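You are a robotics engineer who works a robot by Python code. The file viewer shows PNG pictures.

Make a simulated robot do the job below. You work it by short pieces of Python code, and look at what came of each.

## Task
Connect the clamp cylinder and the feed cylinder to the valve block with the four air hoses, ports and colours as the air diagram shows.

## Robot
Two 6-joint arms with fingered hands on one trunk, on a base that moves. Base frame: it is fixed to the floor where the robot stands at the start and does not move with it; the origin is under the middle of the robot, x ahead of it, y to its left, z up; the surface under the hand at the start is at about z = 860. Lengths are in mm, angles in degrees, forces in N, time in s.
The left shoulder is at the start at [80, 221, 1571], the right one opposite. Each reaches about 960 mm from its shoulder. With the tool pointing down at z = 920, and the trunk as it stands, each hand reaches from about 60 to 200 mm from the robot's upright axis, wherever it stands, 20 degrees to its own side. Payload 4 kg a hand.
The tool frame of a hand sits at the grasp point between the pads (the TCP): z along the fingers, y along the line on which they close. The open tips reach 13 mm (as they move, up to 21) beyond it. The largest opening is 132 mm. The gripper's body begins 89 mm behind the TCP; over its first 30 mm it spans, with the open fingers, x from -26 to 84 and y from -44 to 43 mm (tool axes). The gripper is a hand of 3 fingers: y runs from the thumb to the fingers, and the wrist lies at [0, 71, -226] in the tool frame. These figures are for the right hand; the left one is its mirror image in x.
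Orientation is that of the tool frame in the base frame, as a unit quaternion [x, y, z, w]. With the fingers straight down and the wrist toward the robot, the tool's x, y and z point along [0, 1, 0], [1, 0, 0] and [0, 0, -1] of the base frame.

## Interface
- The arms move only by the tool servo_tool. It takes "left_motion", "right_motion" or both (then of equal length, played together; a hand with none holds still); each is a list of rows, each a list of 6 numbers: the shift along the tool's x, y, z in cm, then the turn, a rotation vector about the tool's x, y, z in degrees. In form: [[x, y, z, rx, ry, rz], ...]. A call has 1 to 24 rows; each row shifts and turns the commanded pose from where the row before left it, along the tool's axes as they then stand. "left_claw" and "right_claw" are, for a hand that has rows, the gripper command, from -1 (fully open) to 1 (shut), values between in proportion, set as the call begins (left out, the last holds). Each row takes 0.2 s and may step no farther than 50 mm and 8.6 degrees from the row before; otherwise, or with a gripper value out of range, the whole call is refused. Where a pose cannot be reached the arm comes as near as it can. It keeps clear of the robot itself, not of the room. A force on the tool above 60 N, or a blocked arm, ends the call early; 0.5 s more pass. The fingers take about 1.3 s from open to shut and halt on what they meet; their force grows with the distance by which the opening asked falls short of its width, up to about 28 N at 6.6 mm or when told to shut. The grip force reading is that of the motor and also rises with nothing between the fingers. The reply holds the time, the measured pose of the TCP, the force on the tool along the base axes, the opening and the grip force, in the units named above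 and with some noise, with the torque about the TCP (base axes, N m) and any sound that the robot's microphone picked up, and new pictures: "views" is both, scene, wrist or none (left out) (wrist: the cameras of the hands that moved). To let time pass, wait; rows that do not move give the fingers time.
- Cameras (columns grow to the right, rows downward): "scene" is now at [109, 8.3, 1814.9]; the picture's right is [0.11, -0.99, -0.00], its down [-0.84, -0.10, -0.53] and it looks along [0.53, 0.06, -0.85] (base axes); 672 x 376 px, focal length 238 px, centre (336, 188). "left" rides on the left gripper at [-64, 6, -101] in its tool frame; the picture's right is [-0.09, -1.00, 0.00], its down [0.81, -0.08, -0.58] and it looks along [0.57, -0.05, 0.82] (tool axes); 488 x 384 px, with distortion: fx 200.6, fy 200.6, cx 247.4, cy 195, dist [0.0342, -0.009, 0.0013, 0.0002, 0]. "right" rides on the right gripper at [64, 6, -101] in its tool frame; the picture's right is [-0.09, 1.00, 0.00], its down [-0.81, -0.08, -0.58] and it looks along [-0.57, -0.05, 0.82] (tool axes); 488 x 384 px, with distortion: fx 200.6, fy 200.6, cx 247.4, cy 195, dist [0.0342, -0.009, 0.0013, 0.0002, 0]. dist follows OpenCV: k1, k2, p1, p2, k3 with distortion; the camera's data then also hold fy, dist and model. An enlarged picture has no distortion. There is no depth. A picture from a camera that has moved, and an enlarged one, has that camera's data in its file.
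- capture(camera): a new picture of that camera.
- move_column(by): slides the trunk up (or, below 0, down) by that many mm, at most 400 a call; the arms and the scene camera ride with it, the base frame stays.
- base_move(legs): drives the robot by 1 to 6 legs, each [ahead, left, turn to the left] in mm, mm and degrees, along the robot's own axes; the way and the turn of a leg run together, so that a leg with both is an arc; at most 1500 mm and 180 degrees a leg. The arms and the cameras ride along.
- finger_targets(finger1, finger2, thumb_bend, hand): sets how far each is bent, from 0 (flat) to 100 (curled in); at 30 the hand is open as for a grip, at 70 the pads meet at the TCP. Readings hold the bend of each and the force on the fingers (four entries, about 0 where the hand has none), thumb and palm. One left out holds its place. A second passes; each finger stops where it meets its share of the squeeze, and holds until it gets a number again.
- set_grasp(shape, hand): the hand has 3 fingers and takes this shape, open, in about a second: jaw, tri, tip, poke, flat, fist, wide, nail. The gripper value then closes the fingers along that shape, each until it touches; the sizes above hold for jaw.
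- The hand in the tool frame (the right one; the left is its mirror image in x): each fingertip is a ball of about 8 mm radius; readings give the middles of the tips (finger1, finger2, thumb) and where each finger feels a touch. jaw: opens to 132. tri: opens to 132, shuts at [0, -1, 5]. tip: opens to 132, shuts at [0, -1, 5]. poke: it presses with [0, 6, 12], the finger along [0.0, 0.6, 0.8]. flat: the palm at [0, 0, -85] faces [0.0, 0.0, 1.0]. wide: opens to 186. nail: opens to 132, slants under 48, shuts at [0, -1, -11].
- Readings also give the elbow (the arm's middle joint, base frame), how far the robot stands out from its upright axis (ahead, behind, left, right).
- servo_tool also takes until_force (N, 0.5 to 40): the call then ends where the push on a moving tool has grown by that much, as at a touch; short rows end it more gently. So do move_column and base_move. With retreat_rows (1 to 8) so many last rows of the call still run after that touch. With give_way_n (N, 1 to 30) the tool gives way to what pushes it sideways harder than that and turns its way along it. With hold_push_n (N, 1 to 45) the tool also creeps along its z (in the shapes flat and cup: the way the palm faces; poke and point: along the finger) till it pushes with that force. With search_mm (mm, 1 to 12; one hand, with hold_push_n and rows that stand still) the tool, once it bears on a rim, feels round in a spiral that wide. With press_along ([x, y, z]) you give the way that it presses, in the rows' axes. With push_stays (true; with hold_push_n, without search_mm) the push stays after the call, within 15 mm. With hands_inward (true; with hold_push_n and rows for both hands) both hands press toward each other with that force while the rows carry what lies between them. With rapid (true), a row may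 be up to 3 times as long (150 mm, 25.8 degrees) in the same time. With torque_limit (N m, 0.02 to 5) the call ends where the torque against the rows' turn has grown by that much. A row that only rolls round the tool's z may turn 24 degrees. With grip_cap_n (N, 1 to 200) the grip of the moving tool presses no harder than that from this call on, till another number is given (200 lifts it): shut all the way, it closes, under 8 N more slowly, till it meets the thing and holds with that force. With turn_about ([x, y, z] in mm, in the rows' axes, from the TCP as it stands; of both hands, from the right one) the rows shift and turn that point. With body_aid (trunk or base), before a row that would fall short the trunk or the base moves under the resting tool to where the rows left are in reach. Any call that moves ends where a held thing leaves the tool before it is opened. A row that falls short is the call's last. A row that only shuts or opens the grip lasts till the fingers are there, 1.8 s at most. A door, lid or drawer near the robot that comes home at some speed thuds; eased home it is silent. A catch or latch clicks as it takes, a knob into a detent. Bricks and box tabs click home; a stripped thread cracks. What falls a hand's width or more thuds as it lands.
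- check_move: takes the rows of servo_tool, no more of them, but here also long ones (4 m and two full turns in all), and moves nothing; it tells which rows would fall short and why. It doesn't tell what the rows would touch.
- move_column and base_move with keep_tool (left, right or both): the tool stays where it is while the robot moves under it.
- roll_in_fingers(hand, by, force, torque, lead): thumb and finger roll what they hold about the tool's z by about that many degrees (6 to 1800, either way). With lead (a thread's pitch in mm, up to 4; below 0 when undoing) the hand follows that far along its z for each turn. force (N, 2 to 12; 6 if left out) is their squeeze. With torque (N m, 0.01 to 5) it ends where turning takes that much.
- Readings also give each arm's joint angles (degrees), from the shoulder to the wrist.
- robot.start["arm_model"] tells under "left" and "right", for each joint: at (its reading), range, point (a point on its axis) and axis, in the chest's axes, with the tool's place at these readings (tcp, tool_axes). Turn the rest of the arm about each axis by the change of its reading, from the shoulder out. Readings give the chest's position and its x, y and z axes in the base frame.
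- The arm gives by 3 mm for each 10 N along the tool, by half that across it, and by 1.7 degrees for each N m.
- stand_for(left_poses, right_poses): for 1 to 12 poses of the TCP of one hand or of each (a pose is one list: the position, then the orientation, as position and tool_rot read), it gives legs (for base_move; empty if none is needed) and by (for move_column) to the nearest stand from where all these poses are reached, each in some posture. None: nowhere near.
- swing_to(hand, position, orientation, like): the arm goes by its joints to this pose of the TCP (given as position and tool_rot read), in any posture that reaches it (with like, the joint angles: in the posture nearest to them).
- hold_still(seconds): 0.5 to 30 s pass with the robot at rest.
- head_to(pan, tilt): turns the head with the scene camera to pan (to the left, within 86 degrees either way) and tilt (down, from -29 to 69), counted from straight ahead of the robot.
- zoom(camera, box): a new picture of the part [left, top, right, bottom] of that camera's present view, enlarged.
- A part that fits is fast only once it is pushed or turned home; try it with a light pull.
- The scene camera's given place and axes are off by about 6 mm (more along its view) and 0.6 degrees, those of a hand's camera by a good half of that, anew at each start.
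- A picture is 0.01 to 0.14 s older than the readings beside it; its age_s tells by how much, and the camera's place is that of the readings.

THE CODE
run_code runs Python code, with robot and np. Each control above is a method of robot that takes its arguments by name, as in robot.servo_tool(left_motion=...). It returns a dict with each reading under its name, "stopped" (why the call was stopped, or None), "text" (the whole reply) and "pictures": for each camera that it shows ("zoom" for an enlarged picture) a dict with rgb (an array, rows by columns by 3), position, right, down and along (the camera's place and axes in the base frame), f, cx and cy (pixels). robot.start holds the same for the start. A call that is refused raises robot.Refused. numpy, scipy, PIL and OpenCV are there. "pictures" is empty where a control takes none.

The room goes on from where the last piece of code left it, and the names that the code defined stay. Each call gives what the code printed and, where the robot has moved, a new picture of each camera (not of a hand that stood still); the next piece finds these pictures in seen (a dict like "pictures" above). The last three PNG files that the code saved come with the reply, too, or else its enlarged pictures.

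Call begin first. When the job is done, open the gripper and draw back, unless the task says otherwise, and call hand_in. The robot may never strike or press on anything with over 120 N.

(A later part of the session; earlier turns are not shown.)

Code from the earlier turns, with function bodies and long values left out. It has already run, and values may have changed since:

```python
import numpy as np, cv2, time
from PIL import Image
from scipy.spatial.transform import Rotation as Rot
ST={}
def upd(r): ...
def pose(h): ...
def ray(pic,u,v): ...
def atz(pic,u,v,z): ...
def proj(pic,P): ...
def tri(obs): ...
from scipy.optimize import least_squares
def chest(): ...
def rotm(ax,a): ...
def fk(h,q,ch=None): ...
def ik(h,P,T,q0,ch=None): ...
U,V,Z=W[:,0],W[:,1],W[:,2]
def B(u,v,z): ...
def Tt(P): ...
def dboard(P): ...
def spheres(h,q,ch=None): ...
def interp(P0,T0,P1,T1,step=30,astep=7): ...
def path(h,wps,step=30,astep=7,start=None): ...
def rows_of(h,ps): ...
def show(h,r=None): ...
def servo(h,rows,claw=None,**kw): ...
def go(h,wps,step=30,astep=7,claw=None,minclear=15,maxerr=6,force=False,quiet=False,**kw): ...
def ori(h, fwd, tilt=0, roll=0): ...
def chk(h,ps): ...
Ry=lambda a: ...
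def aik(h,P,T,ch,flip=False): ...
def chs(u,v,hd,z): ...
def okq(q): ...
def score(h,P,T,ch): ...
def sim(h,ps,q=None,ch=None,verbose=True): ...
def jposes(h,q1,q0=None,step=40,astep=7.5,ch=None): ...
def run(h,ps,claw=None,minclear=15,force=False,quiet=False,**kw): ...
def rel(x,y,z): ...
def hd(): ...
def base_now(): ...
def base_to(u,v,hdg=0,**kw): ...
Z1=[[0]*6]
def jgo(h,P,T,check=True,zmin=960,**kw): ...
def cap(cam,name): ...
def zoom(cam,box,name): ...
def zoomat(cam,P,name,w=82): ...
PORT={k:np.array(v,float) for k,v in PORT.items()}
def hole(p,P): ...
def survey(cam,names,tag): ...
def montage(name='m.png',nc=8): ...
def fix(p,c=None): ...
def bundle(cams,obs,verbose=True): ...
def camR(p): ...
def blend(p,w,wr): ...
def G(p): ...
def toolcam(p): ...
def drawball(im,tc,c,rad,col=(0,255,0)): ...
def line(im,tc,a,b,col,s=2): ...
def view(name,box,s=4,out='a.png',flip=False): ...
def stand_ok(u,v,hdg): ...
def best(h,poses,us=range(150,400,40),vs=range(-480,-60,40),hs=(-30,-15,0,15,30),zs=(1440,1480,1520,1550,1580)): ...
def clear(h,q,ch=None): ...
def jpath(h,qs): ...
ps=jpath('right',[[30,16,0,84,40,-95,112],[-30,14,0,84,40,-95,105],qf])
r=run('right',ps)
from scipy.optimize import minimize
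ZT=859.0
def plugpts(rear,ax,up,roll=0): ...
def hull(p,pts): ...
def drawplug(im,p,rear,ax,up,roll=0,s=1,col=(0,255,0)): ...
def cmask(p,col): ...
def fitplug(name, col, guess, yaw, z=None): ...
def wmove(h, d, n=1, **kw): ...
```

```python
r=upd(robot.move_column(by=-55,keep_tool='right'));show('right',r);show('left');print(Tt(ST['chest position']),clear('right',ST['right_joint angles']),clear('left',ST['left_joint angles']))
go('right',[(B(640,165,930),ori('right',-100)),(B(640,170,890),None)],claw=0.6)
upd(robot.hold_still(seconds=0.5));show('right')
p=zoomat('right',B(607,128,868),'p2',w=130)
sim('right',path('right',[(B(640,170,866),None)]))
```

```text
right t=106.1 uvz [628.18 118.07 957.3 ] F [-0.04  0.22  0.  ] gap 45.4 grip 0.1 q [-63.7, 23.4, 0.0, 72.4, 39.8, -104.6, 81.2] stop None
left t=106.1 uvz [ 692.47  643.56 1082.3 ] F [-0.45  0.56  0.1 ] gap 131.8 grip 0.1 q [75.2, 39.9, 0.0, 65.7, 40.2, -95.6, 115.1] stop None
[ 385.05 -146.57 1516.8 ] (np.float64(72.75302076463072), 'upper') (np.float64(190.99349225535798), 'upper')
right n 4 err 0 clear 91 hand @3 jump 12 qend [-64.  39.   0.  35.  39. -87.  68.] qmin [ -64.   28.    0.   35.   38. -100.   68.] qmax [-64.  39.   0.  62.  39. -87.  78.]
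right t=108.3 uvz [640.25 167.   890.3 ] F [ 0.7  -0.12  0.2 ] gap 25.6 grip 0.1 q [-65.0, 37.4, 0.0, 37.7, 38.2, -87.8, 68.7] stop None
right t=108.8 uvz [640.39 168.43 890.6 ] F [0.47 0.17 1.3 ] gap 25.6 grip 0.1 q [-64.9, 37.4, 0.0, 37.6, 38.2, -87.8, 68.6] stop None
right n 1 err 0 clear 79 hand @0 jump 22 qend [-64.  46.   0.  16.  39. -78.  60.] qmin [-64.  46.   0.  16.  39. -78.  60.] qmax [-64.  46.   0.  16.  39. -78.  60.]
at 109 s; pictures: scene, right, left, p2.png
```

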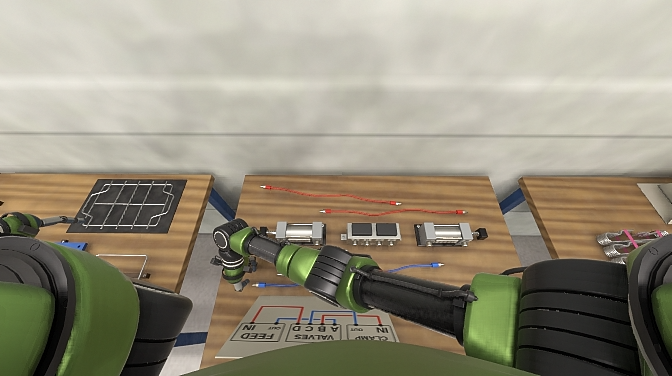

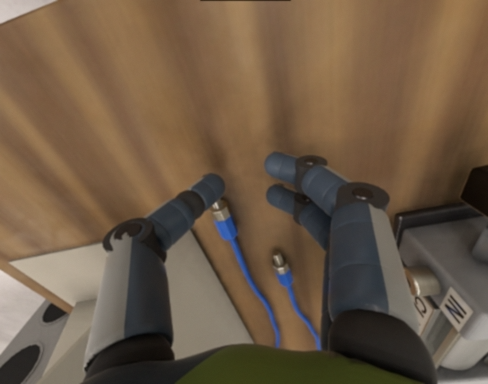

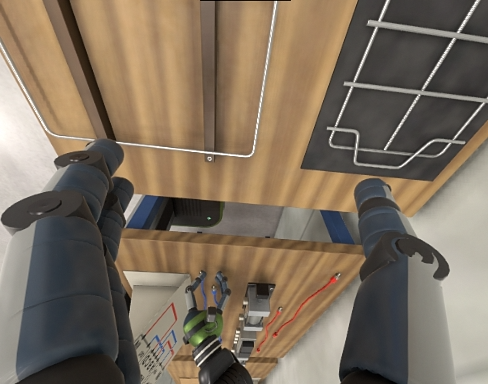

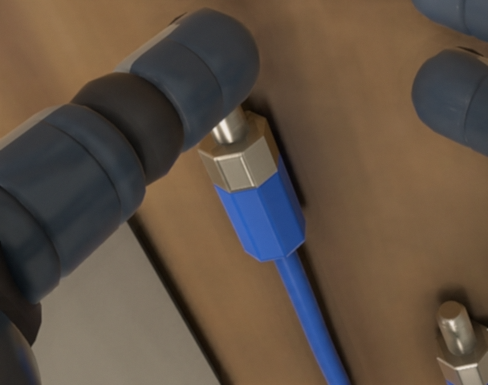

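```python
wmove('right',(14,-6,0),1)
r=wmove('right',(0,0,-26),24,until_force=2);show('right',r);r=upd(robot.hold_still(seconds=0.6));show('right');print(ST['right_fingertips'],ST['right_finger forces'])
P,T=pose('right');print([Tt(P+T@np.array(t)) for t in ST['right_fingertips']])
r=wmove('right',(0,0,25),2);show('right')
```

```text
right t=113.4 uvz [654.59 162.59 874.4 ] F [-0.62  1.03  1.6 ] gap 25.9 grip 0.1 q [-63.3, 40.4, 0.0, 29.3, 38.1, -84.6, 64.1] stop stopped in row 17 (right hand): the force on the tool changed by as much as was asked; the commanded pose now lies on the row's line, as far along as the tool got
right t=114.0 uvz [654.59 162.59 874.4 ] F [-1.07 -0.08  1.6 ] gap 25.9 grip 0.1 q [-63.3, 40.4, 0.0, 29.3, 38.1, -84.6, 64.2] stop None
[[11.4, 21.0, 5.1], [-11.8, 21.1, 4.7], [0.3, -21.9, 3.9]] [0.0, 0.0, 0.0, 0.0, 1.6, 0.0]
[array([677.21, 170.32, 869.35]), array([673.42, 147.43, 869.72]), array([633.05, 166.55, 870.47])]
right t=115.0 uvz [654.03 161.82 900.3 ] F [-0.76  0.24  0.2 ] gap 25.9 grip 0.2 q [-63.4, 36.4, 0.0, 41.2, 37.9, -90.7, 69.1] stop None
at 115 s; pictures: scene, right
```

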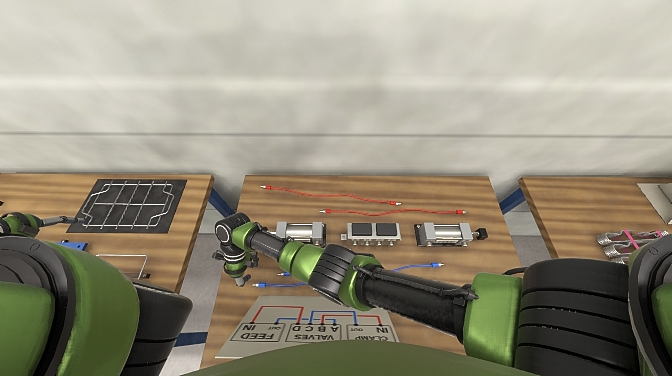

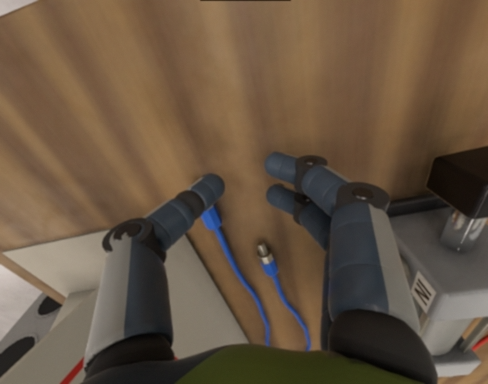

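```python
ZT=860.0
for a,b in [((247,157),(230,192)),((272,151),(258,187)),((279,252),(260,261)),((231,157),(214,184)),((297,137),(277,170))]:
    P_,e=tri([(G('p1'),*a),(G('p2'),*b)]);print(Tt(P_),e)
ims=[]
for nm,box in(('p1',(180,10,380,280)),('p2',(160,60,360,330))): ims.append(view(nm,box,3))
Image.fromarray(np.hstack(ims)).save('a.png')
```

```text
[606.58 133.55 873.23] [0.38, 0.38]
[612.41 133.14 872.92] [0.76, 0.76]
[606.1  111.64 873.53] [0.31, 0.31]
[602.34 133.47 869.31] [0.33, 0.33]
[617.3  133.78 869.5 ] [0.17, 0.17]
at 115 s; pictures: a.png
```

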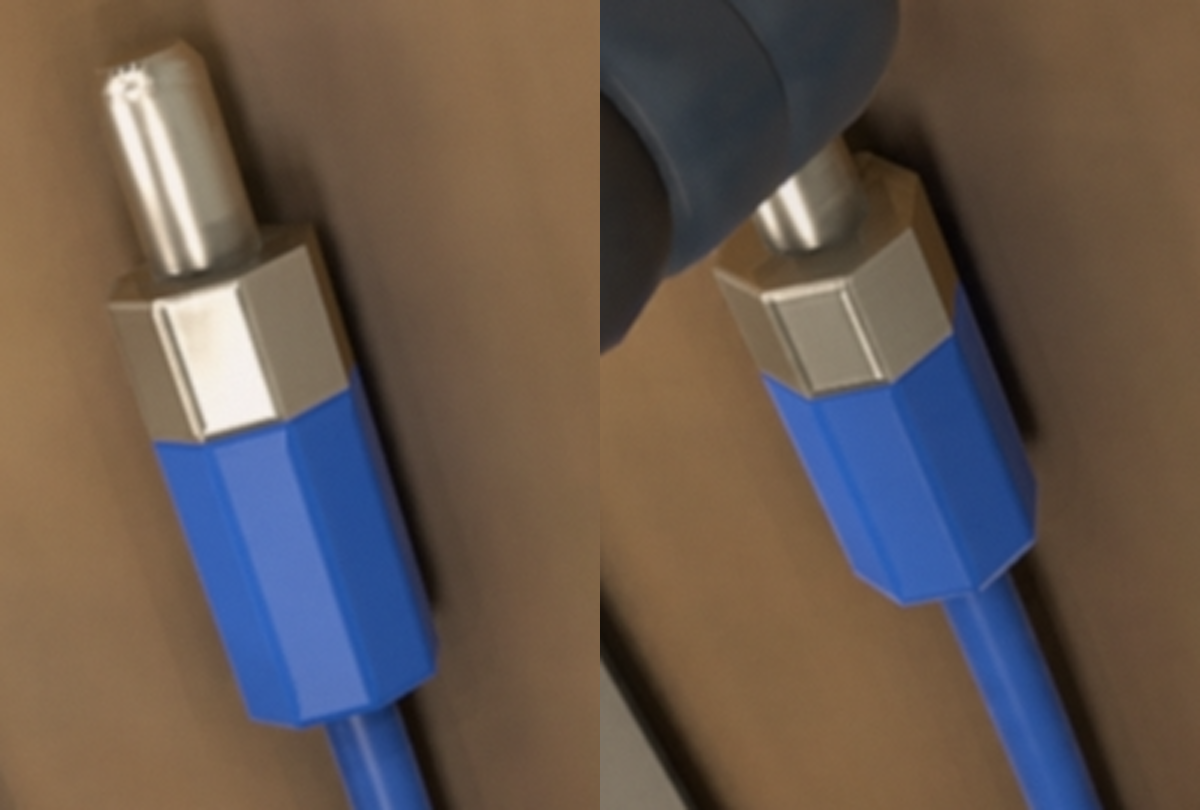

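```python
ZP=866.0
def plugpts(rear,ax,up,roll=0):
    ax=ax/np.linalg.norm(ax);s=np.cross(up,ax);s/=np.linalg.norm(s);u_=np.cross(ax,s)
    a=np.radians(22.5+roll+45*np.arange(8));ring=8.12*(np.outer(np.cos(a),s)+np.outer(np.sin(a),u_))
    b=np.radians(15*np.arange(24));c=np.outer(np.cos(b),s)+np.outer(np.sin(b),u_)
    return dict(r0=rear+ring,r1=rear+22*ax+ring,r2=rear+32*ax+ring,n0=rear+32*ax+4*c,n1=rear+44.8*ax+4*c,n2=rear+46*ax+2.8*c)
def dirv(yaw): return B(np.cos(np.radians(yaw)),np.sin(np.radians(yaw)),0)
def settle(h,P,T,n=2,tol=0.9):
    for i in range(n):
        upd(robot.hold_still(seconds=0.5));P0,T0=pose(h)
        if np.linalg.norm(P0-P)<tol*1.5 and np.degrees(Rot.from_matrix(T0.T@T).magnitude())<0.6: break
        servo(h,rows_of(h,path(h,[(P,T)])))
    else: upd(robot.hold_still(seconds=0.5))
    show(h)
rear,yaw=fitplug('p1','b',(601,118),90,ZP);rear2,yaw2=fitplug('p2','b',(609,122),90,ZP)
g=(rear+rear2)/2+15*dirv((yaw+yaw2)/2);Tg=ori('right',-103)
Pa=np.array([g[0],g[1],900.]);go('right',[(Pa,Tg)]);settle('right',Pa,Tg)
p=zoomat('right',g,'p3',w=110);rear,yaw=fitplug('p3','b',Tt(g)[:2],90,ZP)
P,T=pose('right');print('grip point in tool',T.T@(rear+15*dirv(yaw)-P))
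```

```text
p1 rear [608.69 111.41 866.  ] yaw 88.3 cost 0.060
p2 rear [609.27 111.2  866.  ] yaw 87.6 cost 0.096
right n 2 err 0 clear 61 hand @1 jump 11 qend [-65.  24.   0.  61.  39. -94.  78.] qmin [-65.  24.   0.  52.  39. -94.  74.] qmax [-64.  30.   0.  61.  39. -93.  78.]
right t=116.0 uvz [611.77 125.23 899.4 ] F [ 0.23 -0.28 -0.3 ] gap 25.9 grip 0.1 q [-65.7, 23.6, 0.0, 62.3, 39.1, -93.8, 78.9] stop None
right t=119.5 uvz [609.17 125.95 900.5 ] F [-0.6   0.09  0.6 ] gap 25.9 grip 0.1 q [-65.9, 23.9, 0.0, 62.1, 39.2, -94.1, 78.7] stop None
p3 rear [609.98 111.64 866.  ] yaw 87.9 cost 0.071
grip point in tool [ 1.02  1.12 34.5 ]
at 119 s; pictures: scene, right, fit_p2.png, p3.png, fit_p3.png
```

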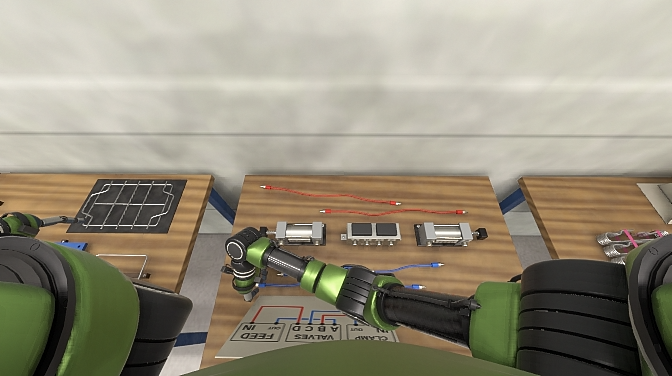

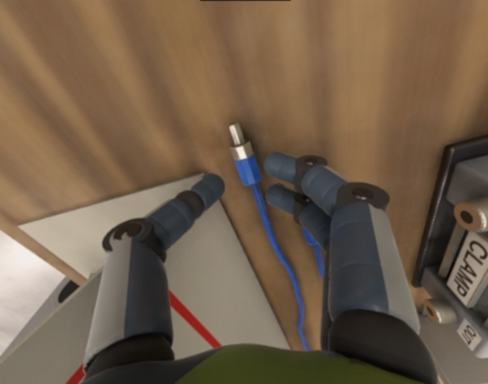

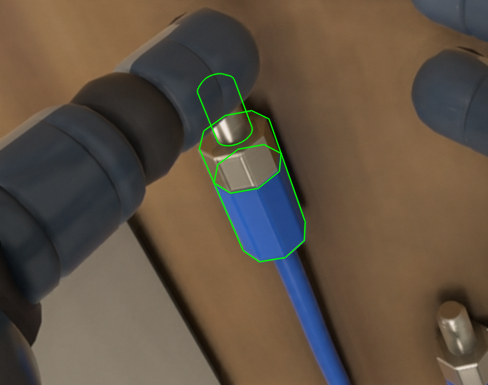

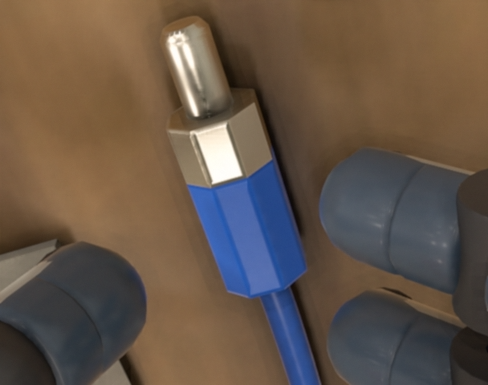

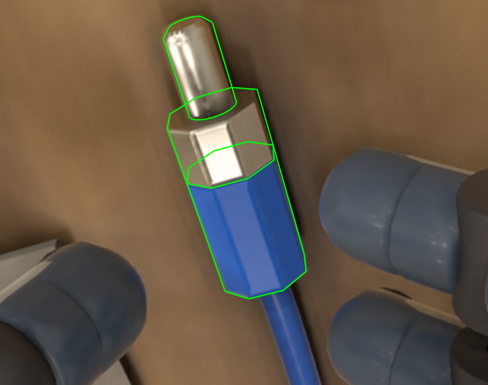

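```python
r=servo('right',[[0.07,0.07,1.2,0,0,0]])
r=wmove('right',(0,0,-18),14,until_force=2);show('right',r);r=upd(robot.hold_still(seconds=0.6));show('right');print(ST['right_fingertips'],ST['right_finger forces'])
HB=[190,110,310,204]
p=zoom('right',HB,'h1')
```

```text
right t=123.3 uvz [610.2  128.56 875.1 ] F [-0.22 -0.04  0.3 ] gap 25.9 grip 0.0 q [-66.0, 25.6, 0.0, 54.9, 39.1, -89.8, 75.3] stop stopped in row 13 (right hand): the force on the tool changed by as much as was asked; the commanded pose now lies on the row's line, as far along as the tool got
right t=124.0 uvz [609.4  127.34 874.5 ] F [-1.01 -0.21  0.2 ] gap 25.9 grip 0.0 q [-66.0, 25.5, 0.0, 55.3, 39.1, -89.9, 75.4] stop None
[[11.4, 21.0, 5.1], [-11.8, 21.1, 4.7], [0.3, -21.9, 3.9]] [0.0, 0.1, 0.1, 0.0, 0.0, 0.0]
at 124 s; pictures: scene, right, h1.png
```

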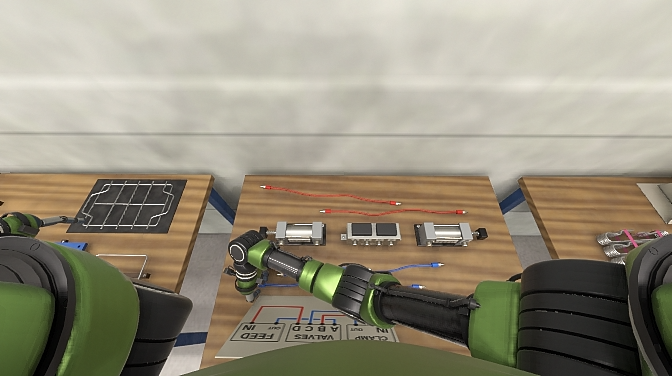

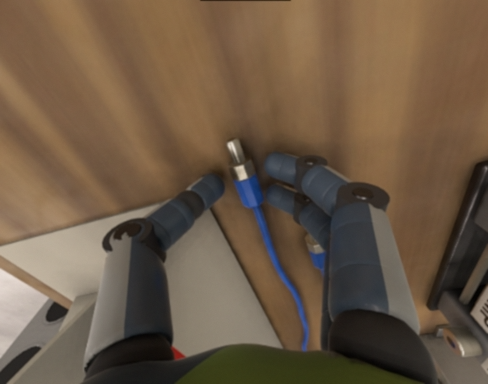

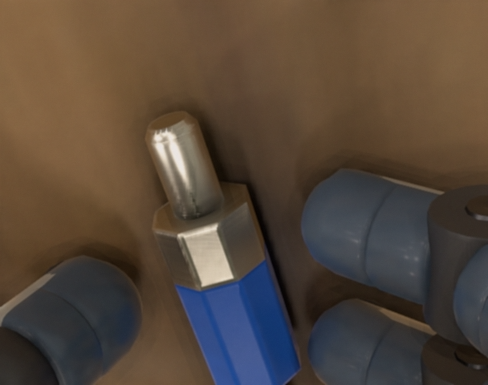

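```python
HB=[188,125,308,219]
r=servo('right',Z1*2,hold_push_n=3);show('right',r)
r=servo('right',Z1*6,1.0,hold_push_n=3,grip_cap_n=10);show('right',r);print(r['text'])
p=zoom('right',HB,'h1')
```

```text
right t=125.0 uvz [607.77 128.17 875.2 ] F [-1.89 -0.66  4.5 ] gap 26.4 grip 0.1 q [-65.9, 25.6, 0.0, 54.9, 39.1, -89.8, 75.2] stop None
right t=126.7 uvz [610.44 127.65 874.6 ] F [1.45 0.28 2.  ] gap 11.5 grip 9.6 q [-66.0, 25.6, 0.0, 55.0, 39.0, -89.8, 75.3] stop None
clock: 126.7
left_position: [466.5, 821.8, 1082.1]
left_tool_rot: [0.81, -0.585, 0.038, 0.023]
left_contact_force: [-0.4, 0.4, 0.0]
left_mean force: [-0.02, 0.1, -0.07]
left_moment: [0.02, 0.0, -0.01]
left_finger_gap: 131.8
left_grasp_force: 0.1
left_shape: jaw
left_bend: [30.0, 30.0, 30.0]
left_finger forces: [0.0, 0.1, 0.0, 0.0, 0.1, 0.1]
left_fingertips: [[-11.9, 74.1, 5.2], [12.5, 74.2, 5.3], [0.4, -75.2, 3.8]]
left_joint angles: [75.2, 39.9, 0.0, 65.6, 40.2, -95.5, 115.1]
left_elbow: [407.1, 472.2, 1254.3]
right_position: [543.8, 305.3, 874.6]
right_tool_rot: [0.677, 0.736, 0.0, 0.002]
right_contact_force: [1.3, 0.7, 2.0]
right_mean force: [-0.38, -0.19, 3.21]
right_moment: [-0.02, -0.06, -0.01]
right_finger_gap: 11.5
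right_grasp_force: 9.6
right_shape: jaw
right_bend: [68.0, 67.0, 66.0]
right_finger forces: [4.4, 7.4, 0.1, 0.0, 9.4, 0.0]
right_fingertips: [[12.4, 12.6, 4.9], [-12.2, 13.9, 5.0], [0.3, -13.7, 3.8]]
right_touch: [[11.2, 6.1, 4.8], [-12.7, 9.4, 8.3], [1.4, -7.7, 4.5]]
right_joint angles: [-66.0, 25.6, 0.0, 55.0, 39.0, -89.8, 75.3]
right_elbow: [576.8, -19.0, 1193.5]
right joints allow a turn about the tool's z of: [80.0, -260.0]
trunk travel left (down, up): [-769.0, 71.0]
robot x, y, heading: [411.1, -32.1, 17.8]
stands out: [396.0, 290.0, 894.0, 312.0]
chest position: [412.1, -24.7, 1516.9]
chest axes: [[0.9533, 0.3019, -0.0015], [-0.3019, 0.9533, -0.0028], [0.0006, 0.0031, 1.0]]
head pan, tilt: [0.0, 60.1]
at 127 s; pictures: scene, right, h1.png
```

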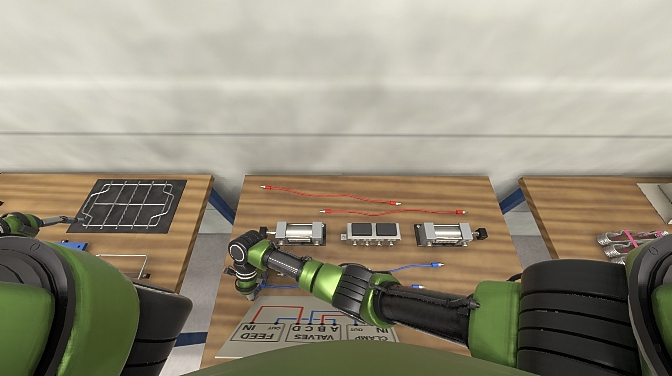

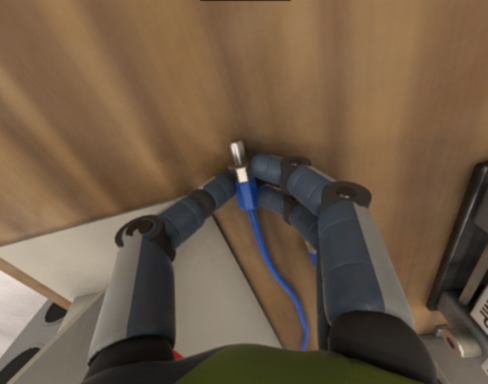

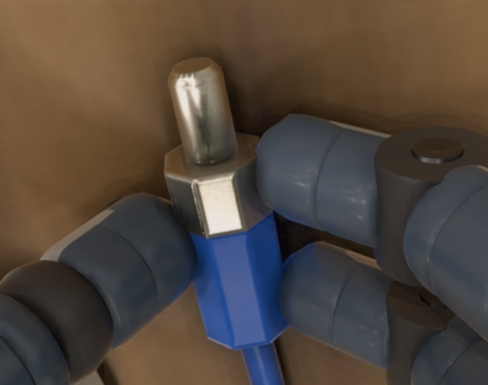

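```python
r=servo('right',Z1*3,1.0,grip_cap_n=200);show('right',r);print(ST['right_fingertips'],ST['right_finger forces'])
p=zoom('right',HB,'h2')
r=wmove('right',(6,0,24),4);r=wmove('right',(25,0,40),3);show('right',r);print(ST['right_fingertips'],ST['right_finger forces'],ST.get('right_touch'))
p=zoom('right',HB,'h3')
def inhand(name,rear,yaw=0,pitch=0,roll=0,s=2):
    p=toolcam(name);im=cv2.resize(p['rgb'],None,fx=s,fy=s,interpolation=cv2.INTER_CUBIC)
    ax=hand_ax(p['cam'],yaw,pitch);drawplug(im,p,np.array(rear,float),ax,np.array([0,0,-1.]),roll,s);return im
def hand_ax(h,yaw,pitch,sg=None):
    sg=SG if sg is None else sg
    y,p_=np.radians([yaw,pitch]);return np.array([sg*np.cos(y)*np.cos(p_),np.sin(y)*np.cos(p_),np.sin(p_)])
SG=1
Image.fromarray(np.hstack([inhand(n,[-15,-0.5,8.6])[:,200:800] for n in('h2','h3')])).save('a.png')
```

```text
right t=127.5 uvz [610.03 127.67 874.4 ] F [ 1.02 -0.43  2.5 ] gap 12.1 grip 28.3 q [-66.0, 25.5, 0.0, 55.0, 39.0, -89.8, 75.3] stop None
[[12.4, 12.6, 4.9], [-12.2, 13.9, 5.0], [-0.2, -12.7, 3.3]] [13.3, 14.8, 0.1, 0.0, 25.9, 0.1]
right t=130.0 uvz [643.05 127.01 936.7 ] F [-0.36  0.85  0.4 ] gap 12.0 grip 27.2 q [-62.7, 25.7, 0.0, 65.4, 39.2, -100.0, 79.5] stop None
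[[12.4, 12.6, 4.9], [-11.4, 12.6, 5.3], [-0.2, -12.7, 3.3]] [13.1, 13.0, 0.1, 0.1, 26.1, 0.0] [[12.0, 7.0, 4.3], [-12.3, 8.2, 4.7], [-0.7, -6.6, 3.4]]
at 130 s; pictures: scene, right, h2.png, h3.png, a.png
```

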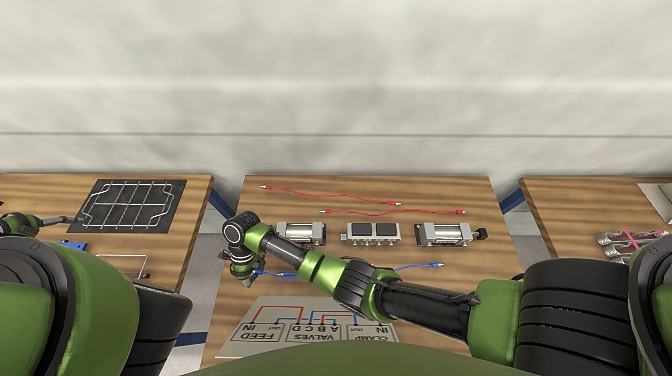

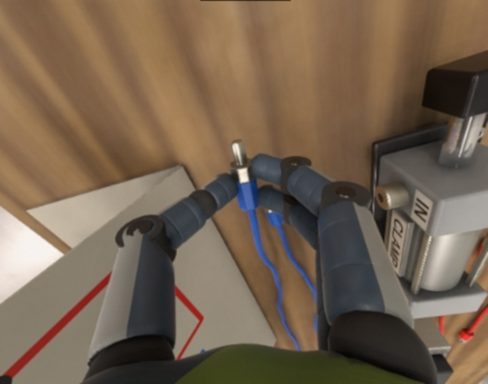

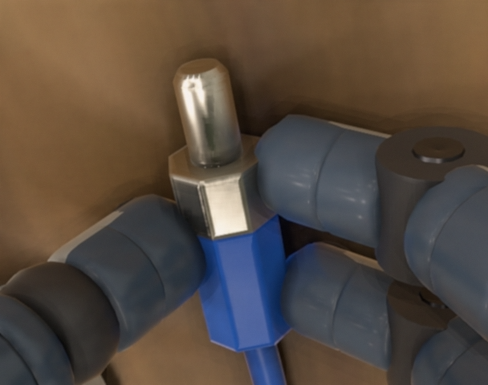

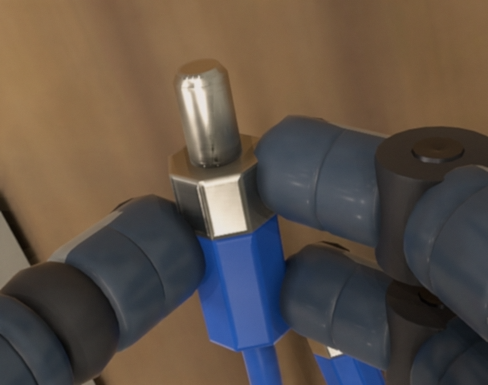

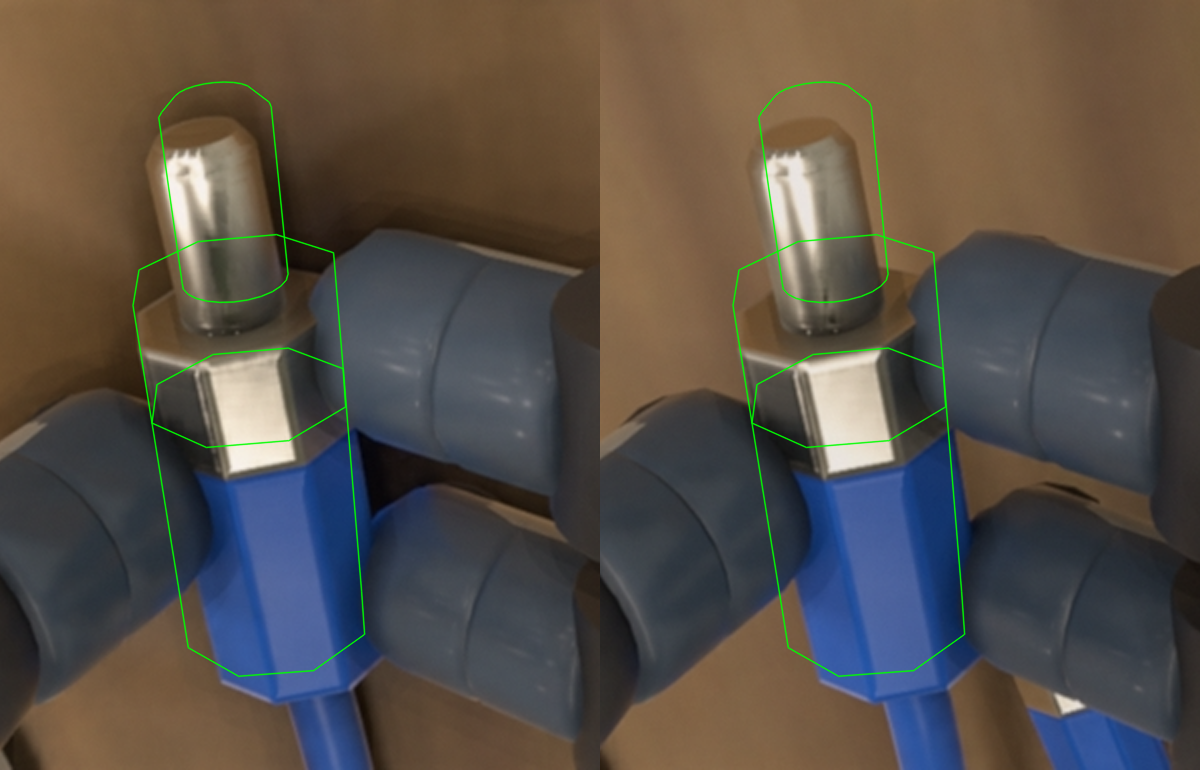

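```python
def edgefit(name,x0,z0=8.0,sz=1.0,col='b',verbose=True):
    # in-hand fit on the colour mask (fingers masked out as don't-care) and the nipple's outline
    pass
def pnp(name,pts,x0=(-16,0,8,0,0,0),z0=8.0,sz=1.2,s=2):
    # pts: {(ring,k) or 'tip':(x,y)} in s-times enlarged pixels; k: vertex 1,2 = top flat, 0,3 = upper side corners
    p=toolcam(name);keys=list(pts)
    def P3(x):
        ax=hand_ax(p['cam'],x[3],x[4]);M=plugpts(x[:3],ax,np.array([0,0,-1.]),x[5])
        return np.array([x[:3]+46*ax if k=='tip' else M[k[0]][k[1]] for k in keys])
    def f(x): return np.r_[((proj(p,P3(x))*s-np.array([pts[k] for k in keys]))/(1.5*s)).ravel(),(x[2]-z0)/sz,x[4]/3]
    o=least_squares(f,np.array(x0,float));x=o.x;print('rear',x[:3],'yaw,pitch,roll',x[3:],'+-',np.sqrt(np.diag(np.linalg.inv(o.jac.T@o.jac))),'res',np.abs(o.fun).max().round(1))
    return x
p=toolcam('h3');M=plugpts(np.array([-16,0,8.]),hand_ax('right',0,0),np.array([0,0,-1.]));print(proj(p,M['r1'])*2)
pts={('r2',2):(400,365),('r2',1):(480,352),('r1',2):(422,479),('r1',1):(505,466),('r0',2):(474,703),('r0',1):(550,690),('r0',3):(419,681),('r2',3):(341,346),'tip':(402,136)}
if (proj(p,M['r1'])[1,0]<proj(p,M['r1'])[2,0]): pts={(k if k=='tip' else (k[0],3-k[1])):v for k,v in pts.items()}
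x=pnp('h3',pts);x2=pnp('h3',pts,sz=20)
Image.fromarray(inhand('h3',x[:3],*x[3:])[:,200:800]).save('a.png')
```

```text
[[359.77 437.67]
 [414.32 462.49]
 [496.88 455.71]
 [553.4  421.58]
 [550.59 382.89]
 [495.44 361.83]
 [420.41 368.22]
 [364.47 398.58]]
rear [-17.71   1.77   8.41] yaw,pitch,roll [-4.27  0.43  2.71] +- [0.52 0.24 0.6  0.32 0.85 1.39] res 0.9
rear [-17.82   1.75   8.54] yaw,pitch,roll [-4.27  0.52  2.74] +- [0.59 0.24 0.69 0.32 0.88 1.4 ] res 0.9
at 130 s; pictures: a.png
```

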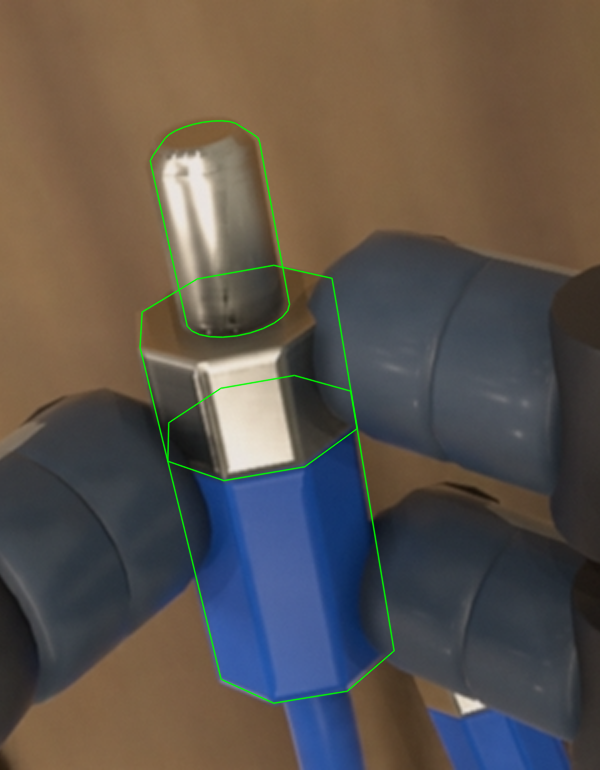

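```python
Pd=B(616,128,890);go('right',[(Pd,None)],step=15)
r=wmove('right',(0,0,-20),14,until_force=2);show('right',r)
r=servo('right',Z1,0.62);show('right',r)
r=wmove('right',(0,0,2),1);upd(robot.hold_still(seconds=0.5))
p=zoom('right',HB,'h4');P,T=pose('right');rear,yaw=fitplug('h4','b',Tt(P)[:2],77,ZP);print(T.T@(rear-P))
```

```text
right n 4 err 0 clear 62 hand @3 jump 3 qend [-65.  26.   0.  57.  39. -92.  76.] qmin [-65.  26.   0.  57.  39. -98.  76.] qmax [-63.  26.   0.  62.  39. -92.  78.]
right t=131.3 uvz [613.87 128.56 892.1 ] F [-0.16  0.16 -0.2 ] gap 11.5 grip 28.3 q [-65.5, 25.2, 0.0, 58.5, 39.0, -92.6, 77.0] stop None
right t=134.7 uvz [613.68 128.3  873.5 ] F [-0.35  0.22  0.6 ] gap 11.8 grip 28.3 q [-65.6, 26.1, 0.0, 54.1, 38.9, -89.8, 74.8] stop stopped in row 14 (right hand): the force on the tool changed by as much as was asked; the commanded pose now lies on the row's line, as far along as the tool got
right t=136.0 uvz [613.62 128.11 873.8 ] F [ 0.33 -0.63  0.6 ] gap 26.9 grip 0.1 q [-65.5, 26.0, 0.0, 54.2, 39.0, -89.8, 74.8] stop None
h4 rear [611.48 111.36 866.  ] yaw 82.9 cost 0.076
[-16.18   1.43  10.73]
at 137 s; pictures: scene, right, h4.png, fit_h4.png
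```

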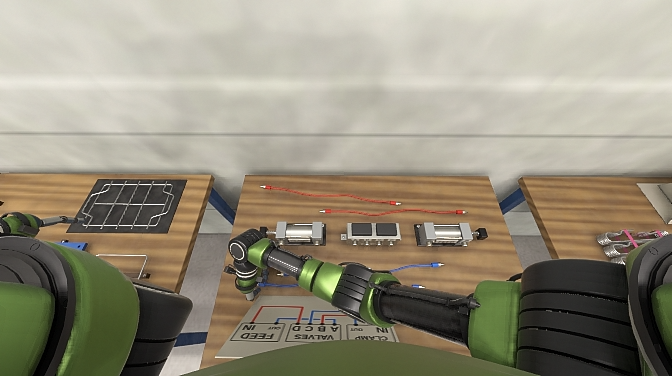

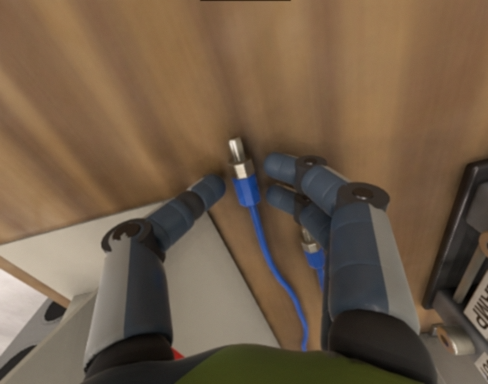

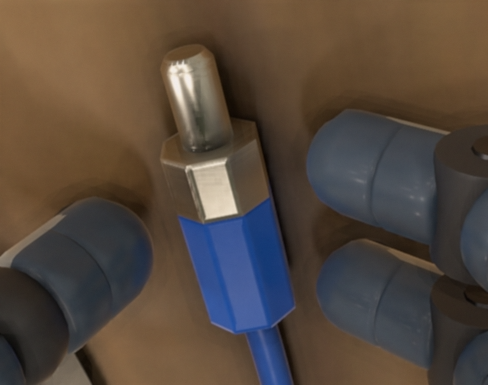

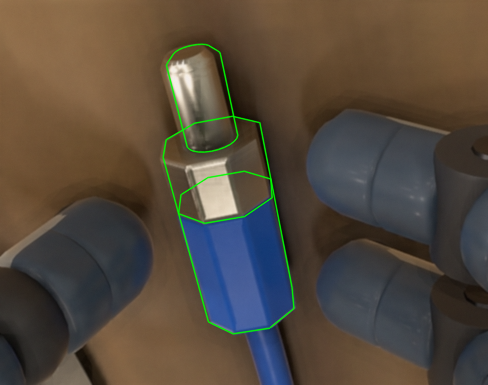

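```python
r=servo('right',[[-0.6,0.1,0,0,0,0]]);show('right',r);print(ST['right_finger forces'])
def close_on(h,cap1=8):
    r=servo(h,Z1*3,hold_push_n=3);show(h,r)
    r=servo(h,Z1*6,1.0,hold_push_n=2.5,grip_cap_n=cap1);show(h,r)
    r=servo(h,Z1*3,1.0,grip_cap_n=200);show(h,r);print(ST[h+'_fingertips'],ST[h+'_finger forces'],ST.get(h+'_touch'))
close_on('right')
zg=pose('right')[0][2]
r=wmove('right',(6,0,24),4);show('right',r);print(ST['right_fingertips'],ST['right_finger forces'],ST.get('right_touch'))
p=zoom('right',HB,'h3');Image.fromarray(inhand('h3',[-11.5,1,8.4],-3)[:,200:800]).save('a.png')
```

```text
right t=138.1 uvz [614.04 121.79 877.2 ] F [ 1.39 -1.59  0.7 ] gap 27.1 grip 0.0 q [-65.4, 24.5, 0.0, 57.0, 39.0, -90.9, 75.5] stop None
[0.1, 0.0, 0.0, 0.0, 0.0, 0.0]
right t=139.0 uvz [612.05 121.79 874.5 ] F [ 0.37 -1.16  1.6 ] gap 27.1 grip 0.7 q [-65.4, 24.7, 0.0, 56.3, 39.0, -90.5, 75.2] stop None
right t=140.7 uvz [612.91 121.52 872.1 ] F [ 0.28 -1.77  3.7 ] gap 18.5 grip 7.4 q [-65.4, 24.8, 0.0, 55.9, 38.9, -90.3, 75.0] stop None
right t=141.4 uvz [613.06 121.68 872.  ] F [ 0.43 -0.97  3.4 ] gap 17.5 grip 28.2 q [-65.4, 24.8, 0.0, 55.9, 38.9, -90.3, 75.0] stop None
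[[11.9, 13.2, 4.0], [-12.0, 13.7, 4.0], [0.0, -12.2, 0.3]] [12.3, 14.2, 0.0, 0.0, 23.0, 0.1] [[10.7, 8.4, 4.4], [-9.3, 9.7, 5.2], [0.9, -5.9, 1.9]]
right t=142.7 uvz [619.29 121.81 895.8 ] F [ 0.39 -0.75  0.  ] gap 16.8 grip 19.6 q [-64.7, 24.1, 0.0, 61.0, 39.0, -94.1, 77.1] stop None
[[11.9, 13.2, 4.0], [-12.0, 13.7, 4.0], [0.7, -11.6, 2.3]] [7.5, 8.7, 0.0, 0.1, 15.9, 0.0] [[10.8, 8.0, 4.0], [-8.8, 9.1, 4.2], [0.9, -5.2, 1.8]]
at 143 s; pictures: scene, right, h3.png, a.png
```

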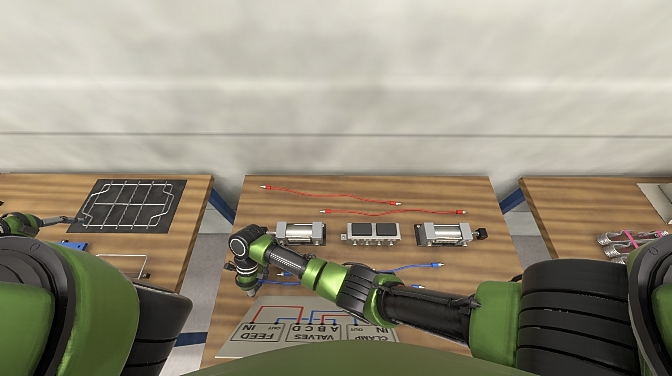

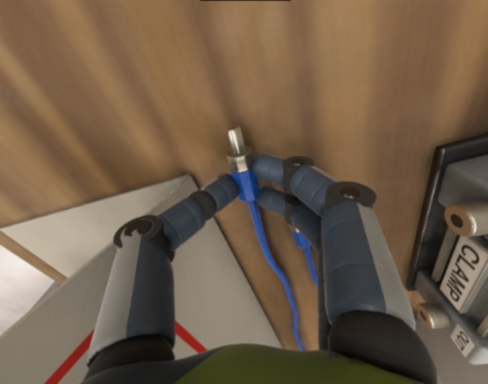

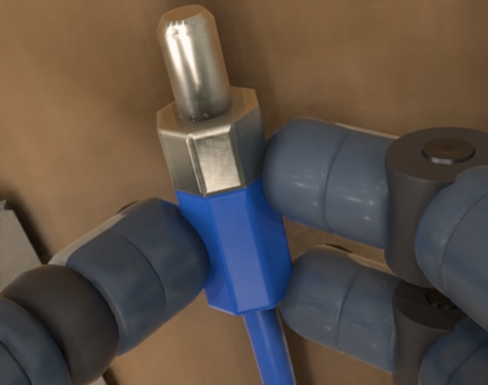

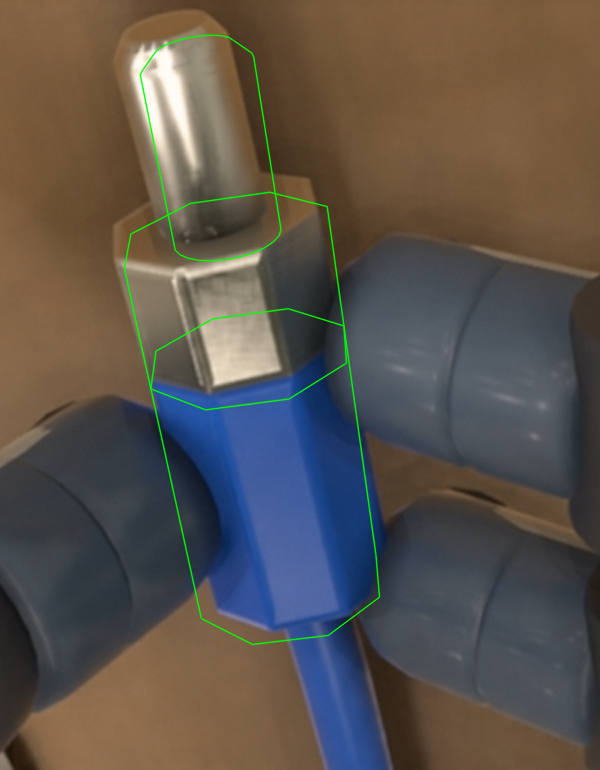

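```python
from scipy.ndimage import map_coordinates
r=servo('right',Z1*3,1.0,grip_cap_n=200);show('right',r);print(ST['right_fingertips'],ST['right_finger forces'])
HB=[183,115,313,217]
p=zoom('right',HB,'h3')
def samples(p,x):
    ax=hand_ax(p['cam'],x[3],x[4]);up=np.array([0,0,-1.]);M=plugpts(x[:3],ax,up,x[5]);S=[];o=p['position']
    def seg(a,b,n):
        for t in np.linspace(.15,.85,n): S.append((a+(b-a)*t,b-a))
    front=(o-M['r2'].mean(0))@ax>0
    for k in(0,1,2):
        seg(M['r1'][k],M['r1'][k+1],5);seg(M['r0'][k],M['r0'][k+1],4);seg(M['r2'][k],M['r2'][k+1],4)
    for k in(1,2): seg(M['r0'][k],M['r1'][k],6)
    for k in(0,3): seg(M['r1'][k],M['r2'][k],5)
    c=x[:3]+39*ax;s=np.cross(c-o,ax);s/=np.linalg.norm(s)
    for sg in(1,-1): seg(x[:3]+35*ax+4*sg*s,x[:3]+45*ax+4*sg*s,7)
    w=np.cross(s,ax);w*=np.sign(w@(c-o))*(1 if front else -1)
    for a in(-.5,-.25,0,.25,.5): S.append((x[:3]+46*ax+2.9*(np.cos(a)*w+np.sin(a)*s),-np.sin(a)*w+np.cos(a)*s))
    return np.array([a for a,_ in S]),np.array([b/np.linalg.norm(b) for _,b in S])
def edgefit(name,x0,z0=7.0,sz=1.5,rng=(14,9,6,4,3)):
    p=toolcam(name);im=cv2.GaussianBlur(p['rgb'].astype(np.float32),(0,0),1.1);im=np.sqrt(im)
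    gx=cv2.Sobel(im,cv2.CV_32F,1,0);gy=cv2.Sobel(im,cv2.CV_32F,0,1);x=np.array(x0,float)
    def resp(xy,nr):
        return np.sqrt(sum((map_coordinates(gx[...,c],[xy[...,1]-.5,xy[...,0]-.5],order=1)*nr[...,0]+map_coordinates(gy[...,c],[xy[...,1]-.5,xy[...,0]-.5],order=1)*nr[...,1])**2 for c in range(3)))
    def geo(x):
        P,D=samples(p,x);a=proj(p,P);t=proj(p,P+D)-a;t/=np.linalg.norm(t,axis=1)[:,None];return a,np.c_[-t[:,1],t[:,0]]
    sc=lambda x:np.minimum(resp(*geo(x)),3).mean()
    bs=max(((sc(x+[dx,dy,0,dw,0,0]),dx,dy,dw) for dx in np.arange(-4,4.1,.35) for dy in np.arange(-2.5,2.6,.36) for dw in np.arange(-6,6.1,1.5)));x=x+[bs[1],bs[2],0,bs[3],0,0]
    for R_ in(6,5,4,3,3):
        a,nr=geo(x);ts=np.arange(-R_,R_+.1,.25);xy=a[:,None]+ts[None,:,None]*nr[:,None];g=resp(xy,np.repeat(nr[:,None],len(ts),1))
        i=(g*np.exp(-(ts/R_)**2*.7)).argmax(1);tg=xy[np.arange(len(a)),i];w=np.minimum(g[np.arange(len(a)),i]/2,1)
        f=lambda x:np.r_[w*((geo(x)[0]-tg)*nr).sum(1)/1.2,(x[2]-z0)/sz,x[4]/3,x[5]/8]
        o=least_squares(f,x,loss='cauchy');x=o.x
    ax=hand_ax(p['cam'],x[3],x[4]);print(name,'rear',x[:3],'yaw,pitch,roll',x[3:],'tip',x[:3]+46*ax,'score %.2f'%sc(x))
    im=inhand(name,x[:3],*x[3:]);Image.fromarray(im[:,150:830]).save('fit.png');return x
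X=edgefit('h3',[-10,1,6.5,-5,0,0],z0=zg-ZP)
```

```text
right t=143.4 uvz [619.2  121.84 896.1 ] F [ 0.98 -0.21  0.7 ] gap 16.8 grip 20.1 q [-64.7, 24.1, 0.0, 61.0, 39.0, -94.1, 77.2] stop None
[[11.9, 13.2, 4.0], [-12.0, 13.7, 4.0], [0.7, -11.6, 2.3]] [7.5, 8.6, 0.0, 0.0, 16.0, 0.0]
h3 rear [-9.02  2.22  7.57] yaw,pitch,roll [-6.46 -0.93  0.95] tip [36.68 -2.95  6.82] score 2.82
at 143 s; pictures: scene, h3.png, fit.png
```

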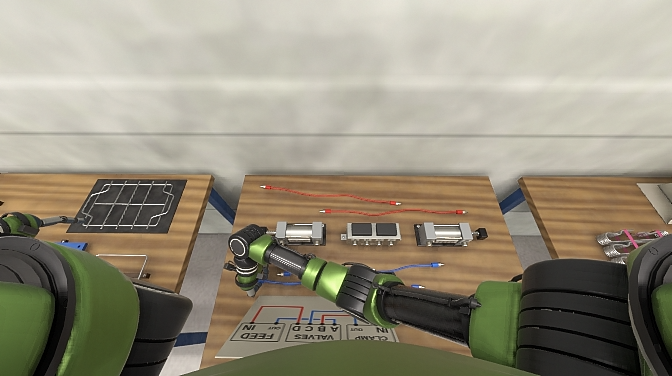

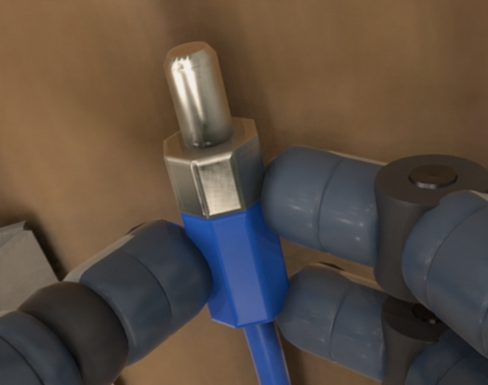

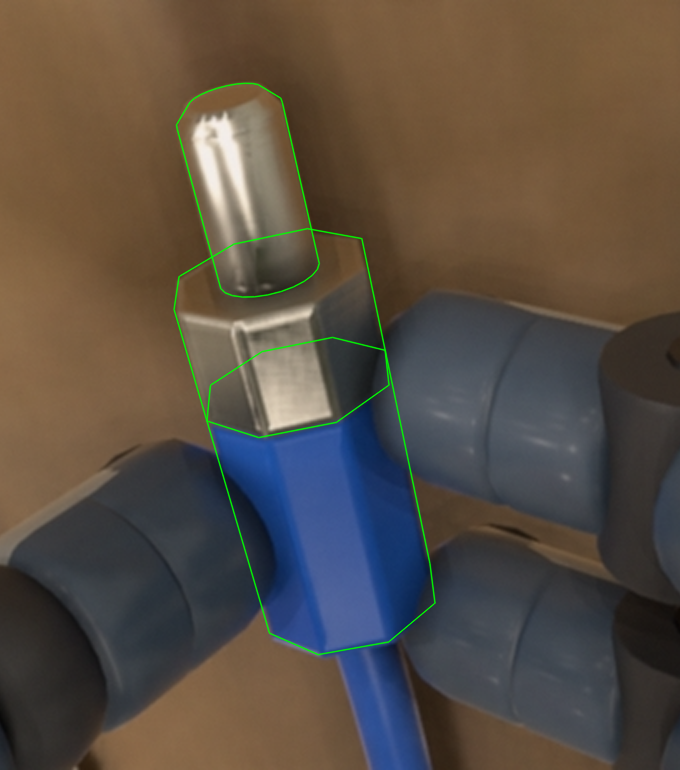

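```python
PH=-0.45
def ins_T(h,X,roll=0,sg=None):
    sg=SG if sg is None else sg
    ax=hand_ax(h,X[3],X[4],sg);e=np.array([sg,0,0.]);c=np.cross(e,ax);Ra=Rot.from_rotvec(c/max(np.linalg.norm(c),1e-9)*np.arcsin(np.linalg.norm(c))).as_matrix()
    fwd=(180 if (h=='right')==(sg>0) else 0)+PH
    return rotm(dirv(PH),roll)@ori(h,fwd)@Ra.T
def tip_tool(h,X): return X[:3]+46*hand_ax(h,X[3],X[4])
def ins_pose(h,port,gap,X,roll=0,dv=0,dz=0):
    T=ins_T(h,X,roll);return B(*(PORT[port]+[0,dv,dz]))-gap*dirv(PH)-T@tip_tool(h,X),T
Pi,Ti=ins_pose('right','A',25,X);print(Tt(Pi))
wps=[(B(640,90,960),ori('right',-115)),(B(670,-40,1010),ori('right',-150))]
sim('right',path('right',wps+[(Pi+[0,0,80],Ti),(Pi,Ti)],step=20,astep=5))
r=go('right',wps,step=20,astep=5)
zoom('left',[150,230,310,356],'o1')
```

```text
[ 672.85 -203.53  911.22]
right n 25 err 0 clear 11 elbow @24 jump 5 qend [-25. -23.   0. 116.  36. -73. 117.] qmin [-63. -24.   0.  66.  34. -99.  80.] qmax [-24.  22.   0. 129.  41. -73. 125.]
right n 12 err 0 clear 12 upper @11 jump 5 qend [-47.  -1.   0. 113.  38. -96. 117.] qmin [-63.  -1.   0.  66.  38. -99.  80.] qmax [-47.  22.   0. 113.  41. -96. 117.]
Traceback (most recent call last):
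  File "code51", line 14, in <module>
    r=go('right',wps,step=20,astep=5)
  File "code4", line 63, in go
    if not force and (e>maxerr or c<minclear): raise RuntimeError('plan rejected e=%.1f c=%.0f'%(e,c))
                                               ^^^^^^^^^^^^^^^^^^^^^^^^^^^^^^^^^^^^^^^^^^^^^^^^^^^^^^^
RuntimeError: plan rejected e=0.0 c=12
at 143 s; pictures: none, as the robot has not moved
```

```python
r=upd(robot.move_column(by=68));show('right',r);print(Tt(ST['chest position']))
wps=[(B(650,80,985),ori('right',-115)),(B(680,-40,1010),ori('right',-150))]
sim('right',path('right',wps+[(Pi+[0,0,80],Ti),(Pi,Ti)],step=20,astep=5))
r=go('right',wps,step=20,astep=5)
zoom('left',[150,230,310,356],'o1')
```

```text
right t=144.8 uvz [620.03 121.48 963.1 ] F [-0.6  -0.23 -0.8 ] gap 16.8 grip 19.4 q [-64.7, 24.1, 0.0, 60.9, 39.0, -94.1, 77.1] stop None
[ 385.62 -147.07 1583.5 ]
right n 24 err 0 clear 23 elbow @23 jump 5 qend [-24. -22.   0. 104.  38. -65. 110.] qmin [-62. -24.   0.  66.  35. -95.  80.] qmax [-24.  22.   0. 119.  40. -65. 118.]
right n 11 err 0 clear 45 upper @10 jump 5 qend [-46.  -2.   0. 103.  38. -88. 109.] qmin [-62.  -2.   0.  66.  38. -95.  80.] qmax [-46.  22.   0. 103.  40. -88. 109.]
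right t=147.5 uvz [ 677.08  -41.42 1011.8 ] F [ 0.16 -0.16 -0.7 ] gap 16.6 grip 19.4 q [-47.1, -2.4, 0.0, 103.7, 37.8, -87.8, 110.5] stop None
at 148 s; pictures: scene, right, left, o1.png
```

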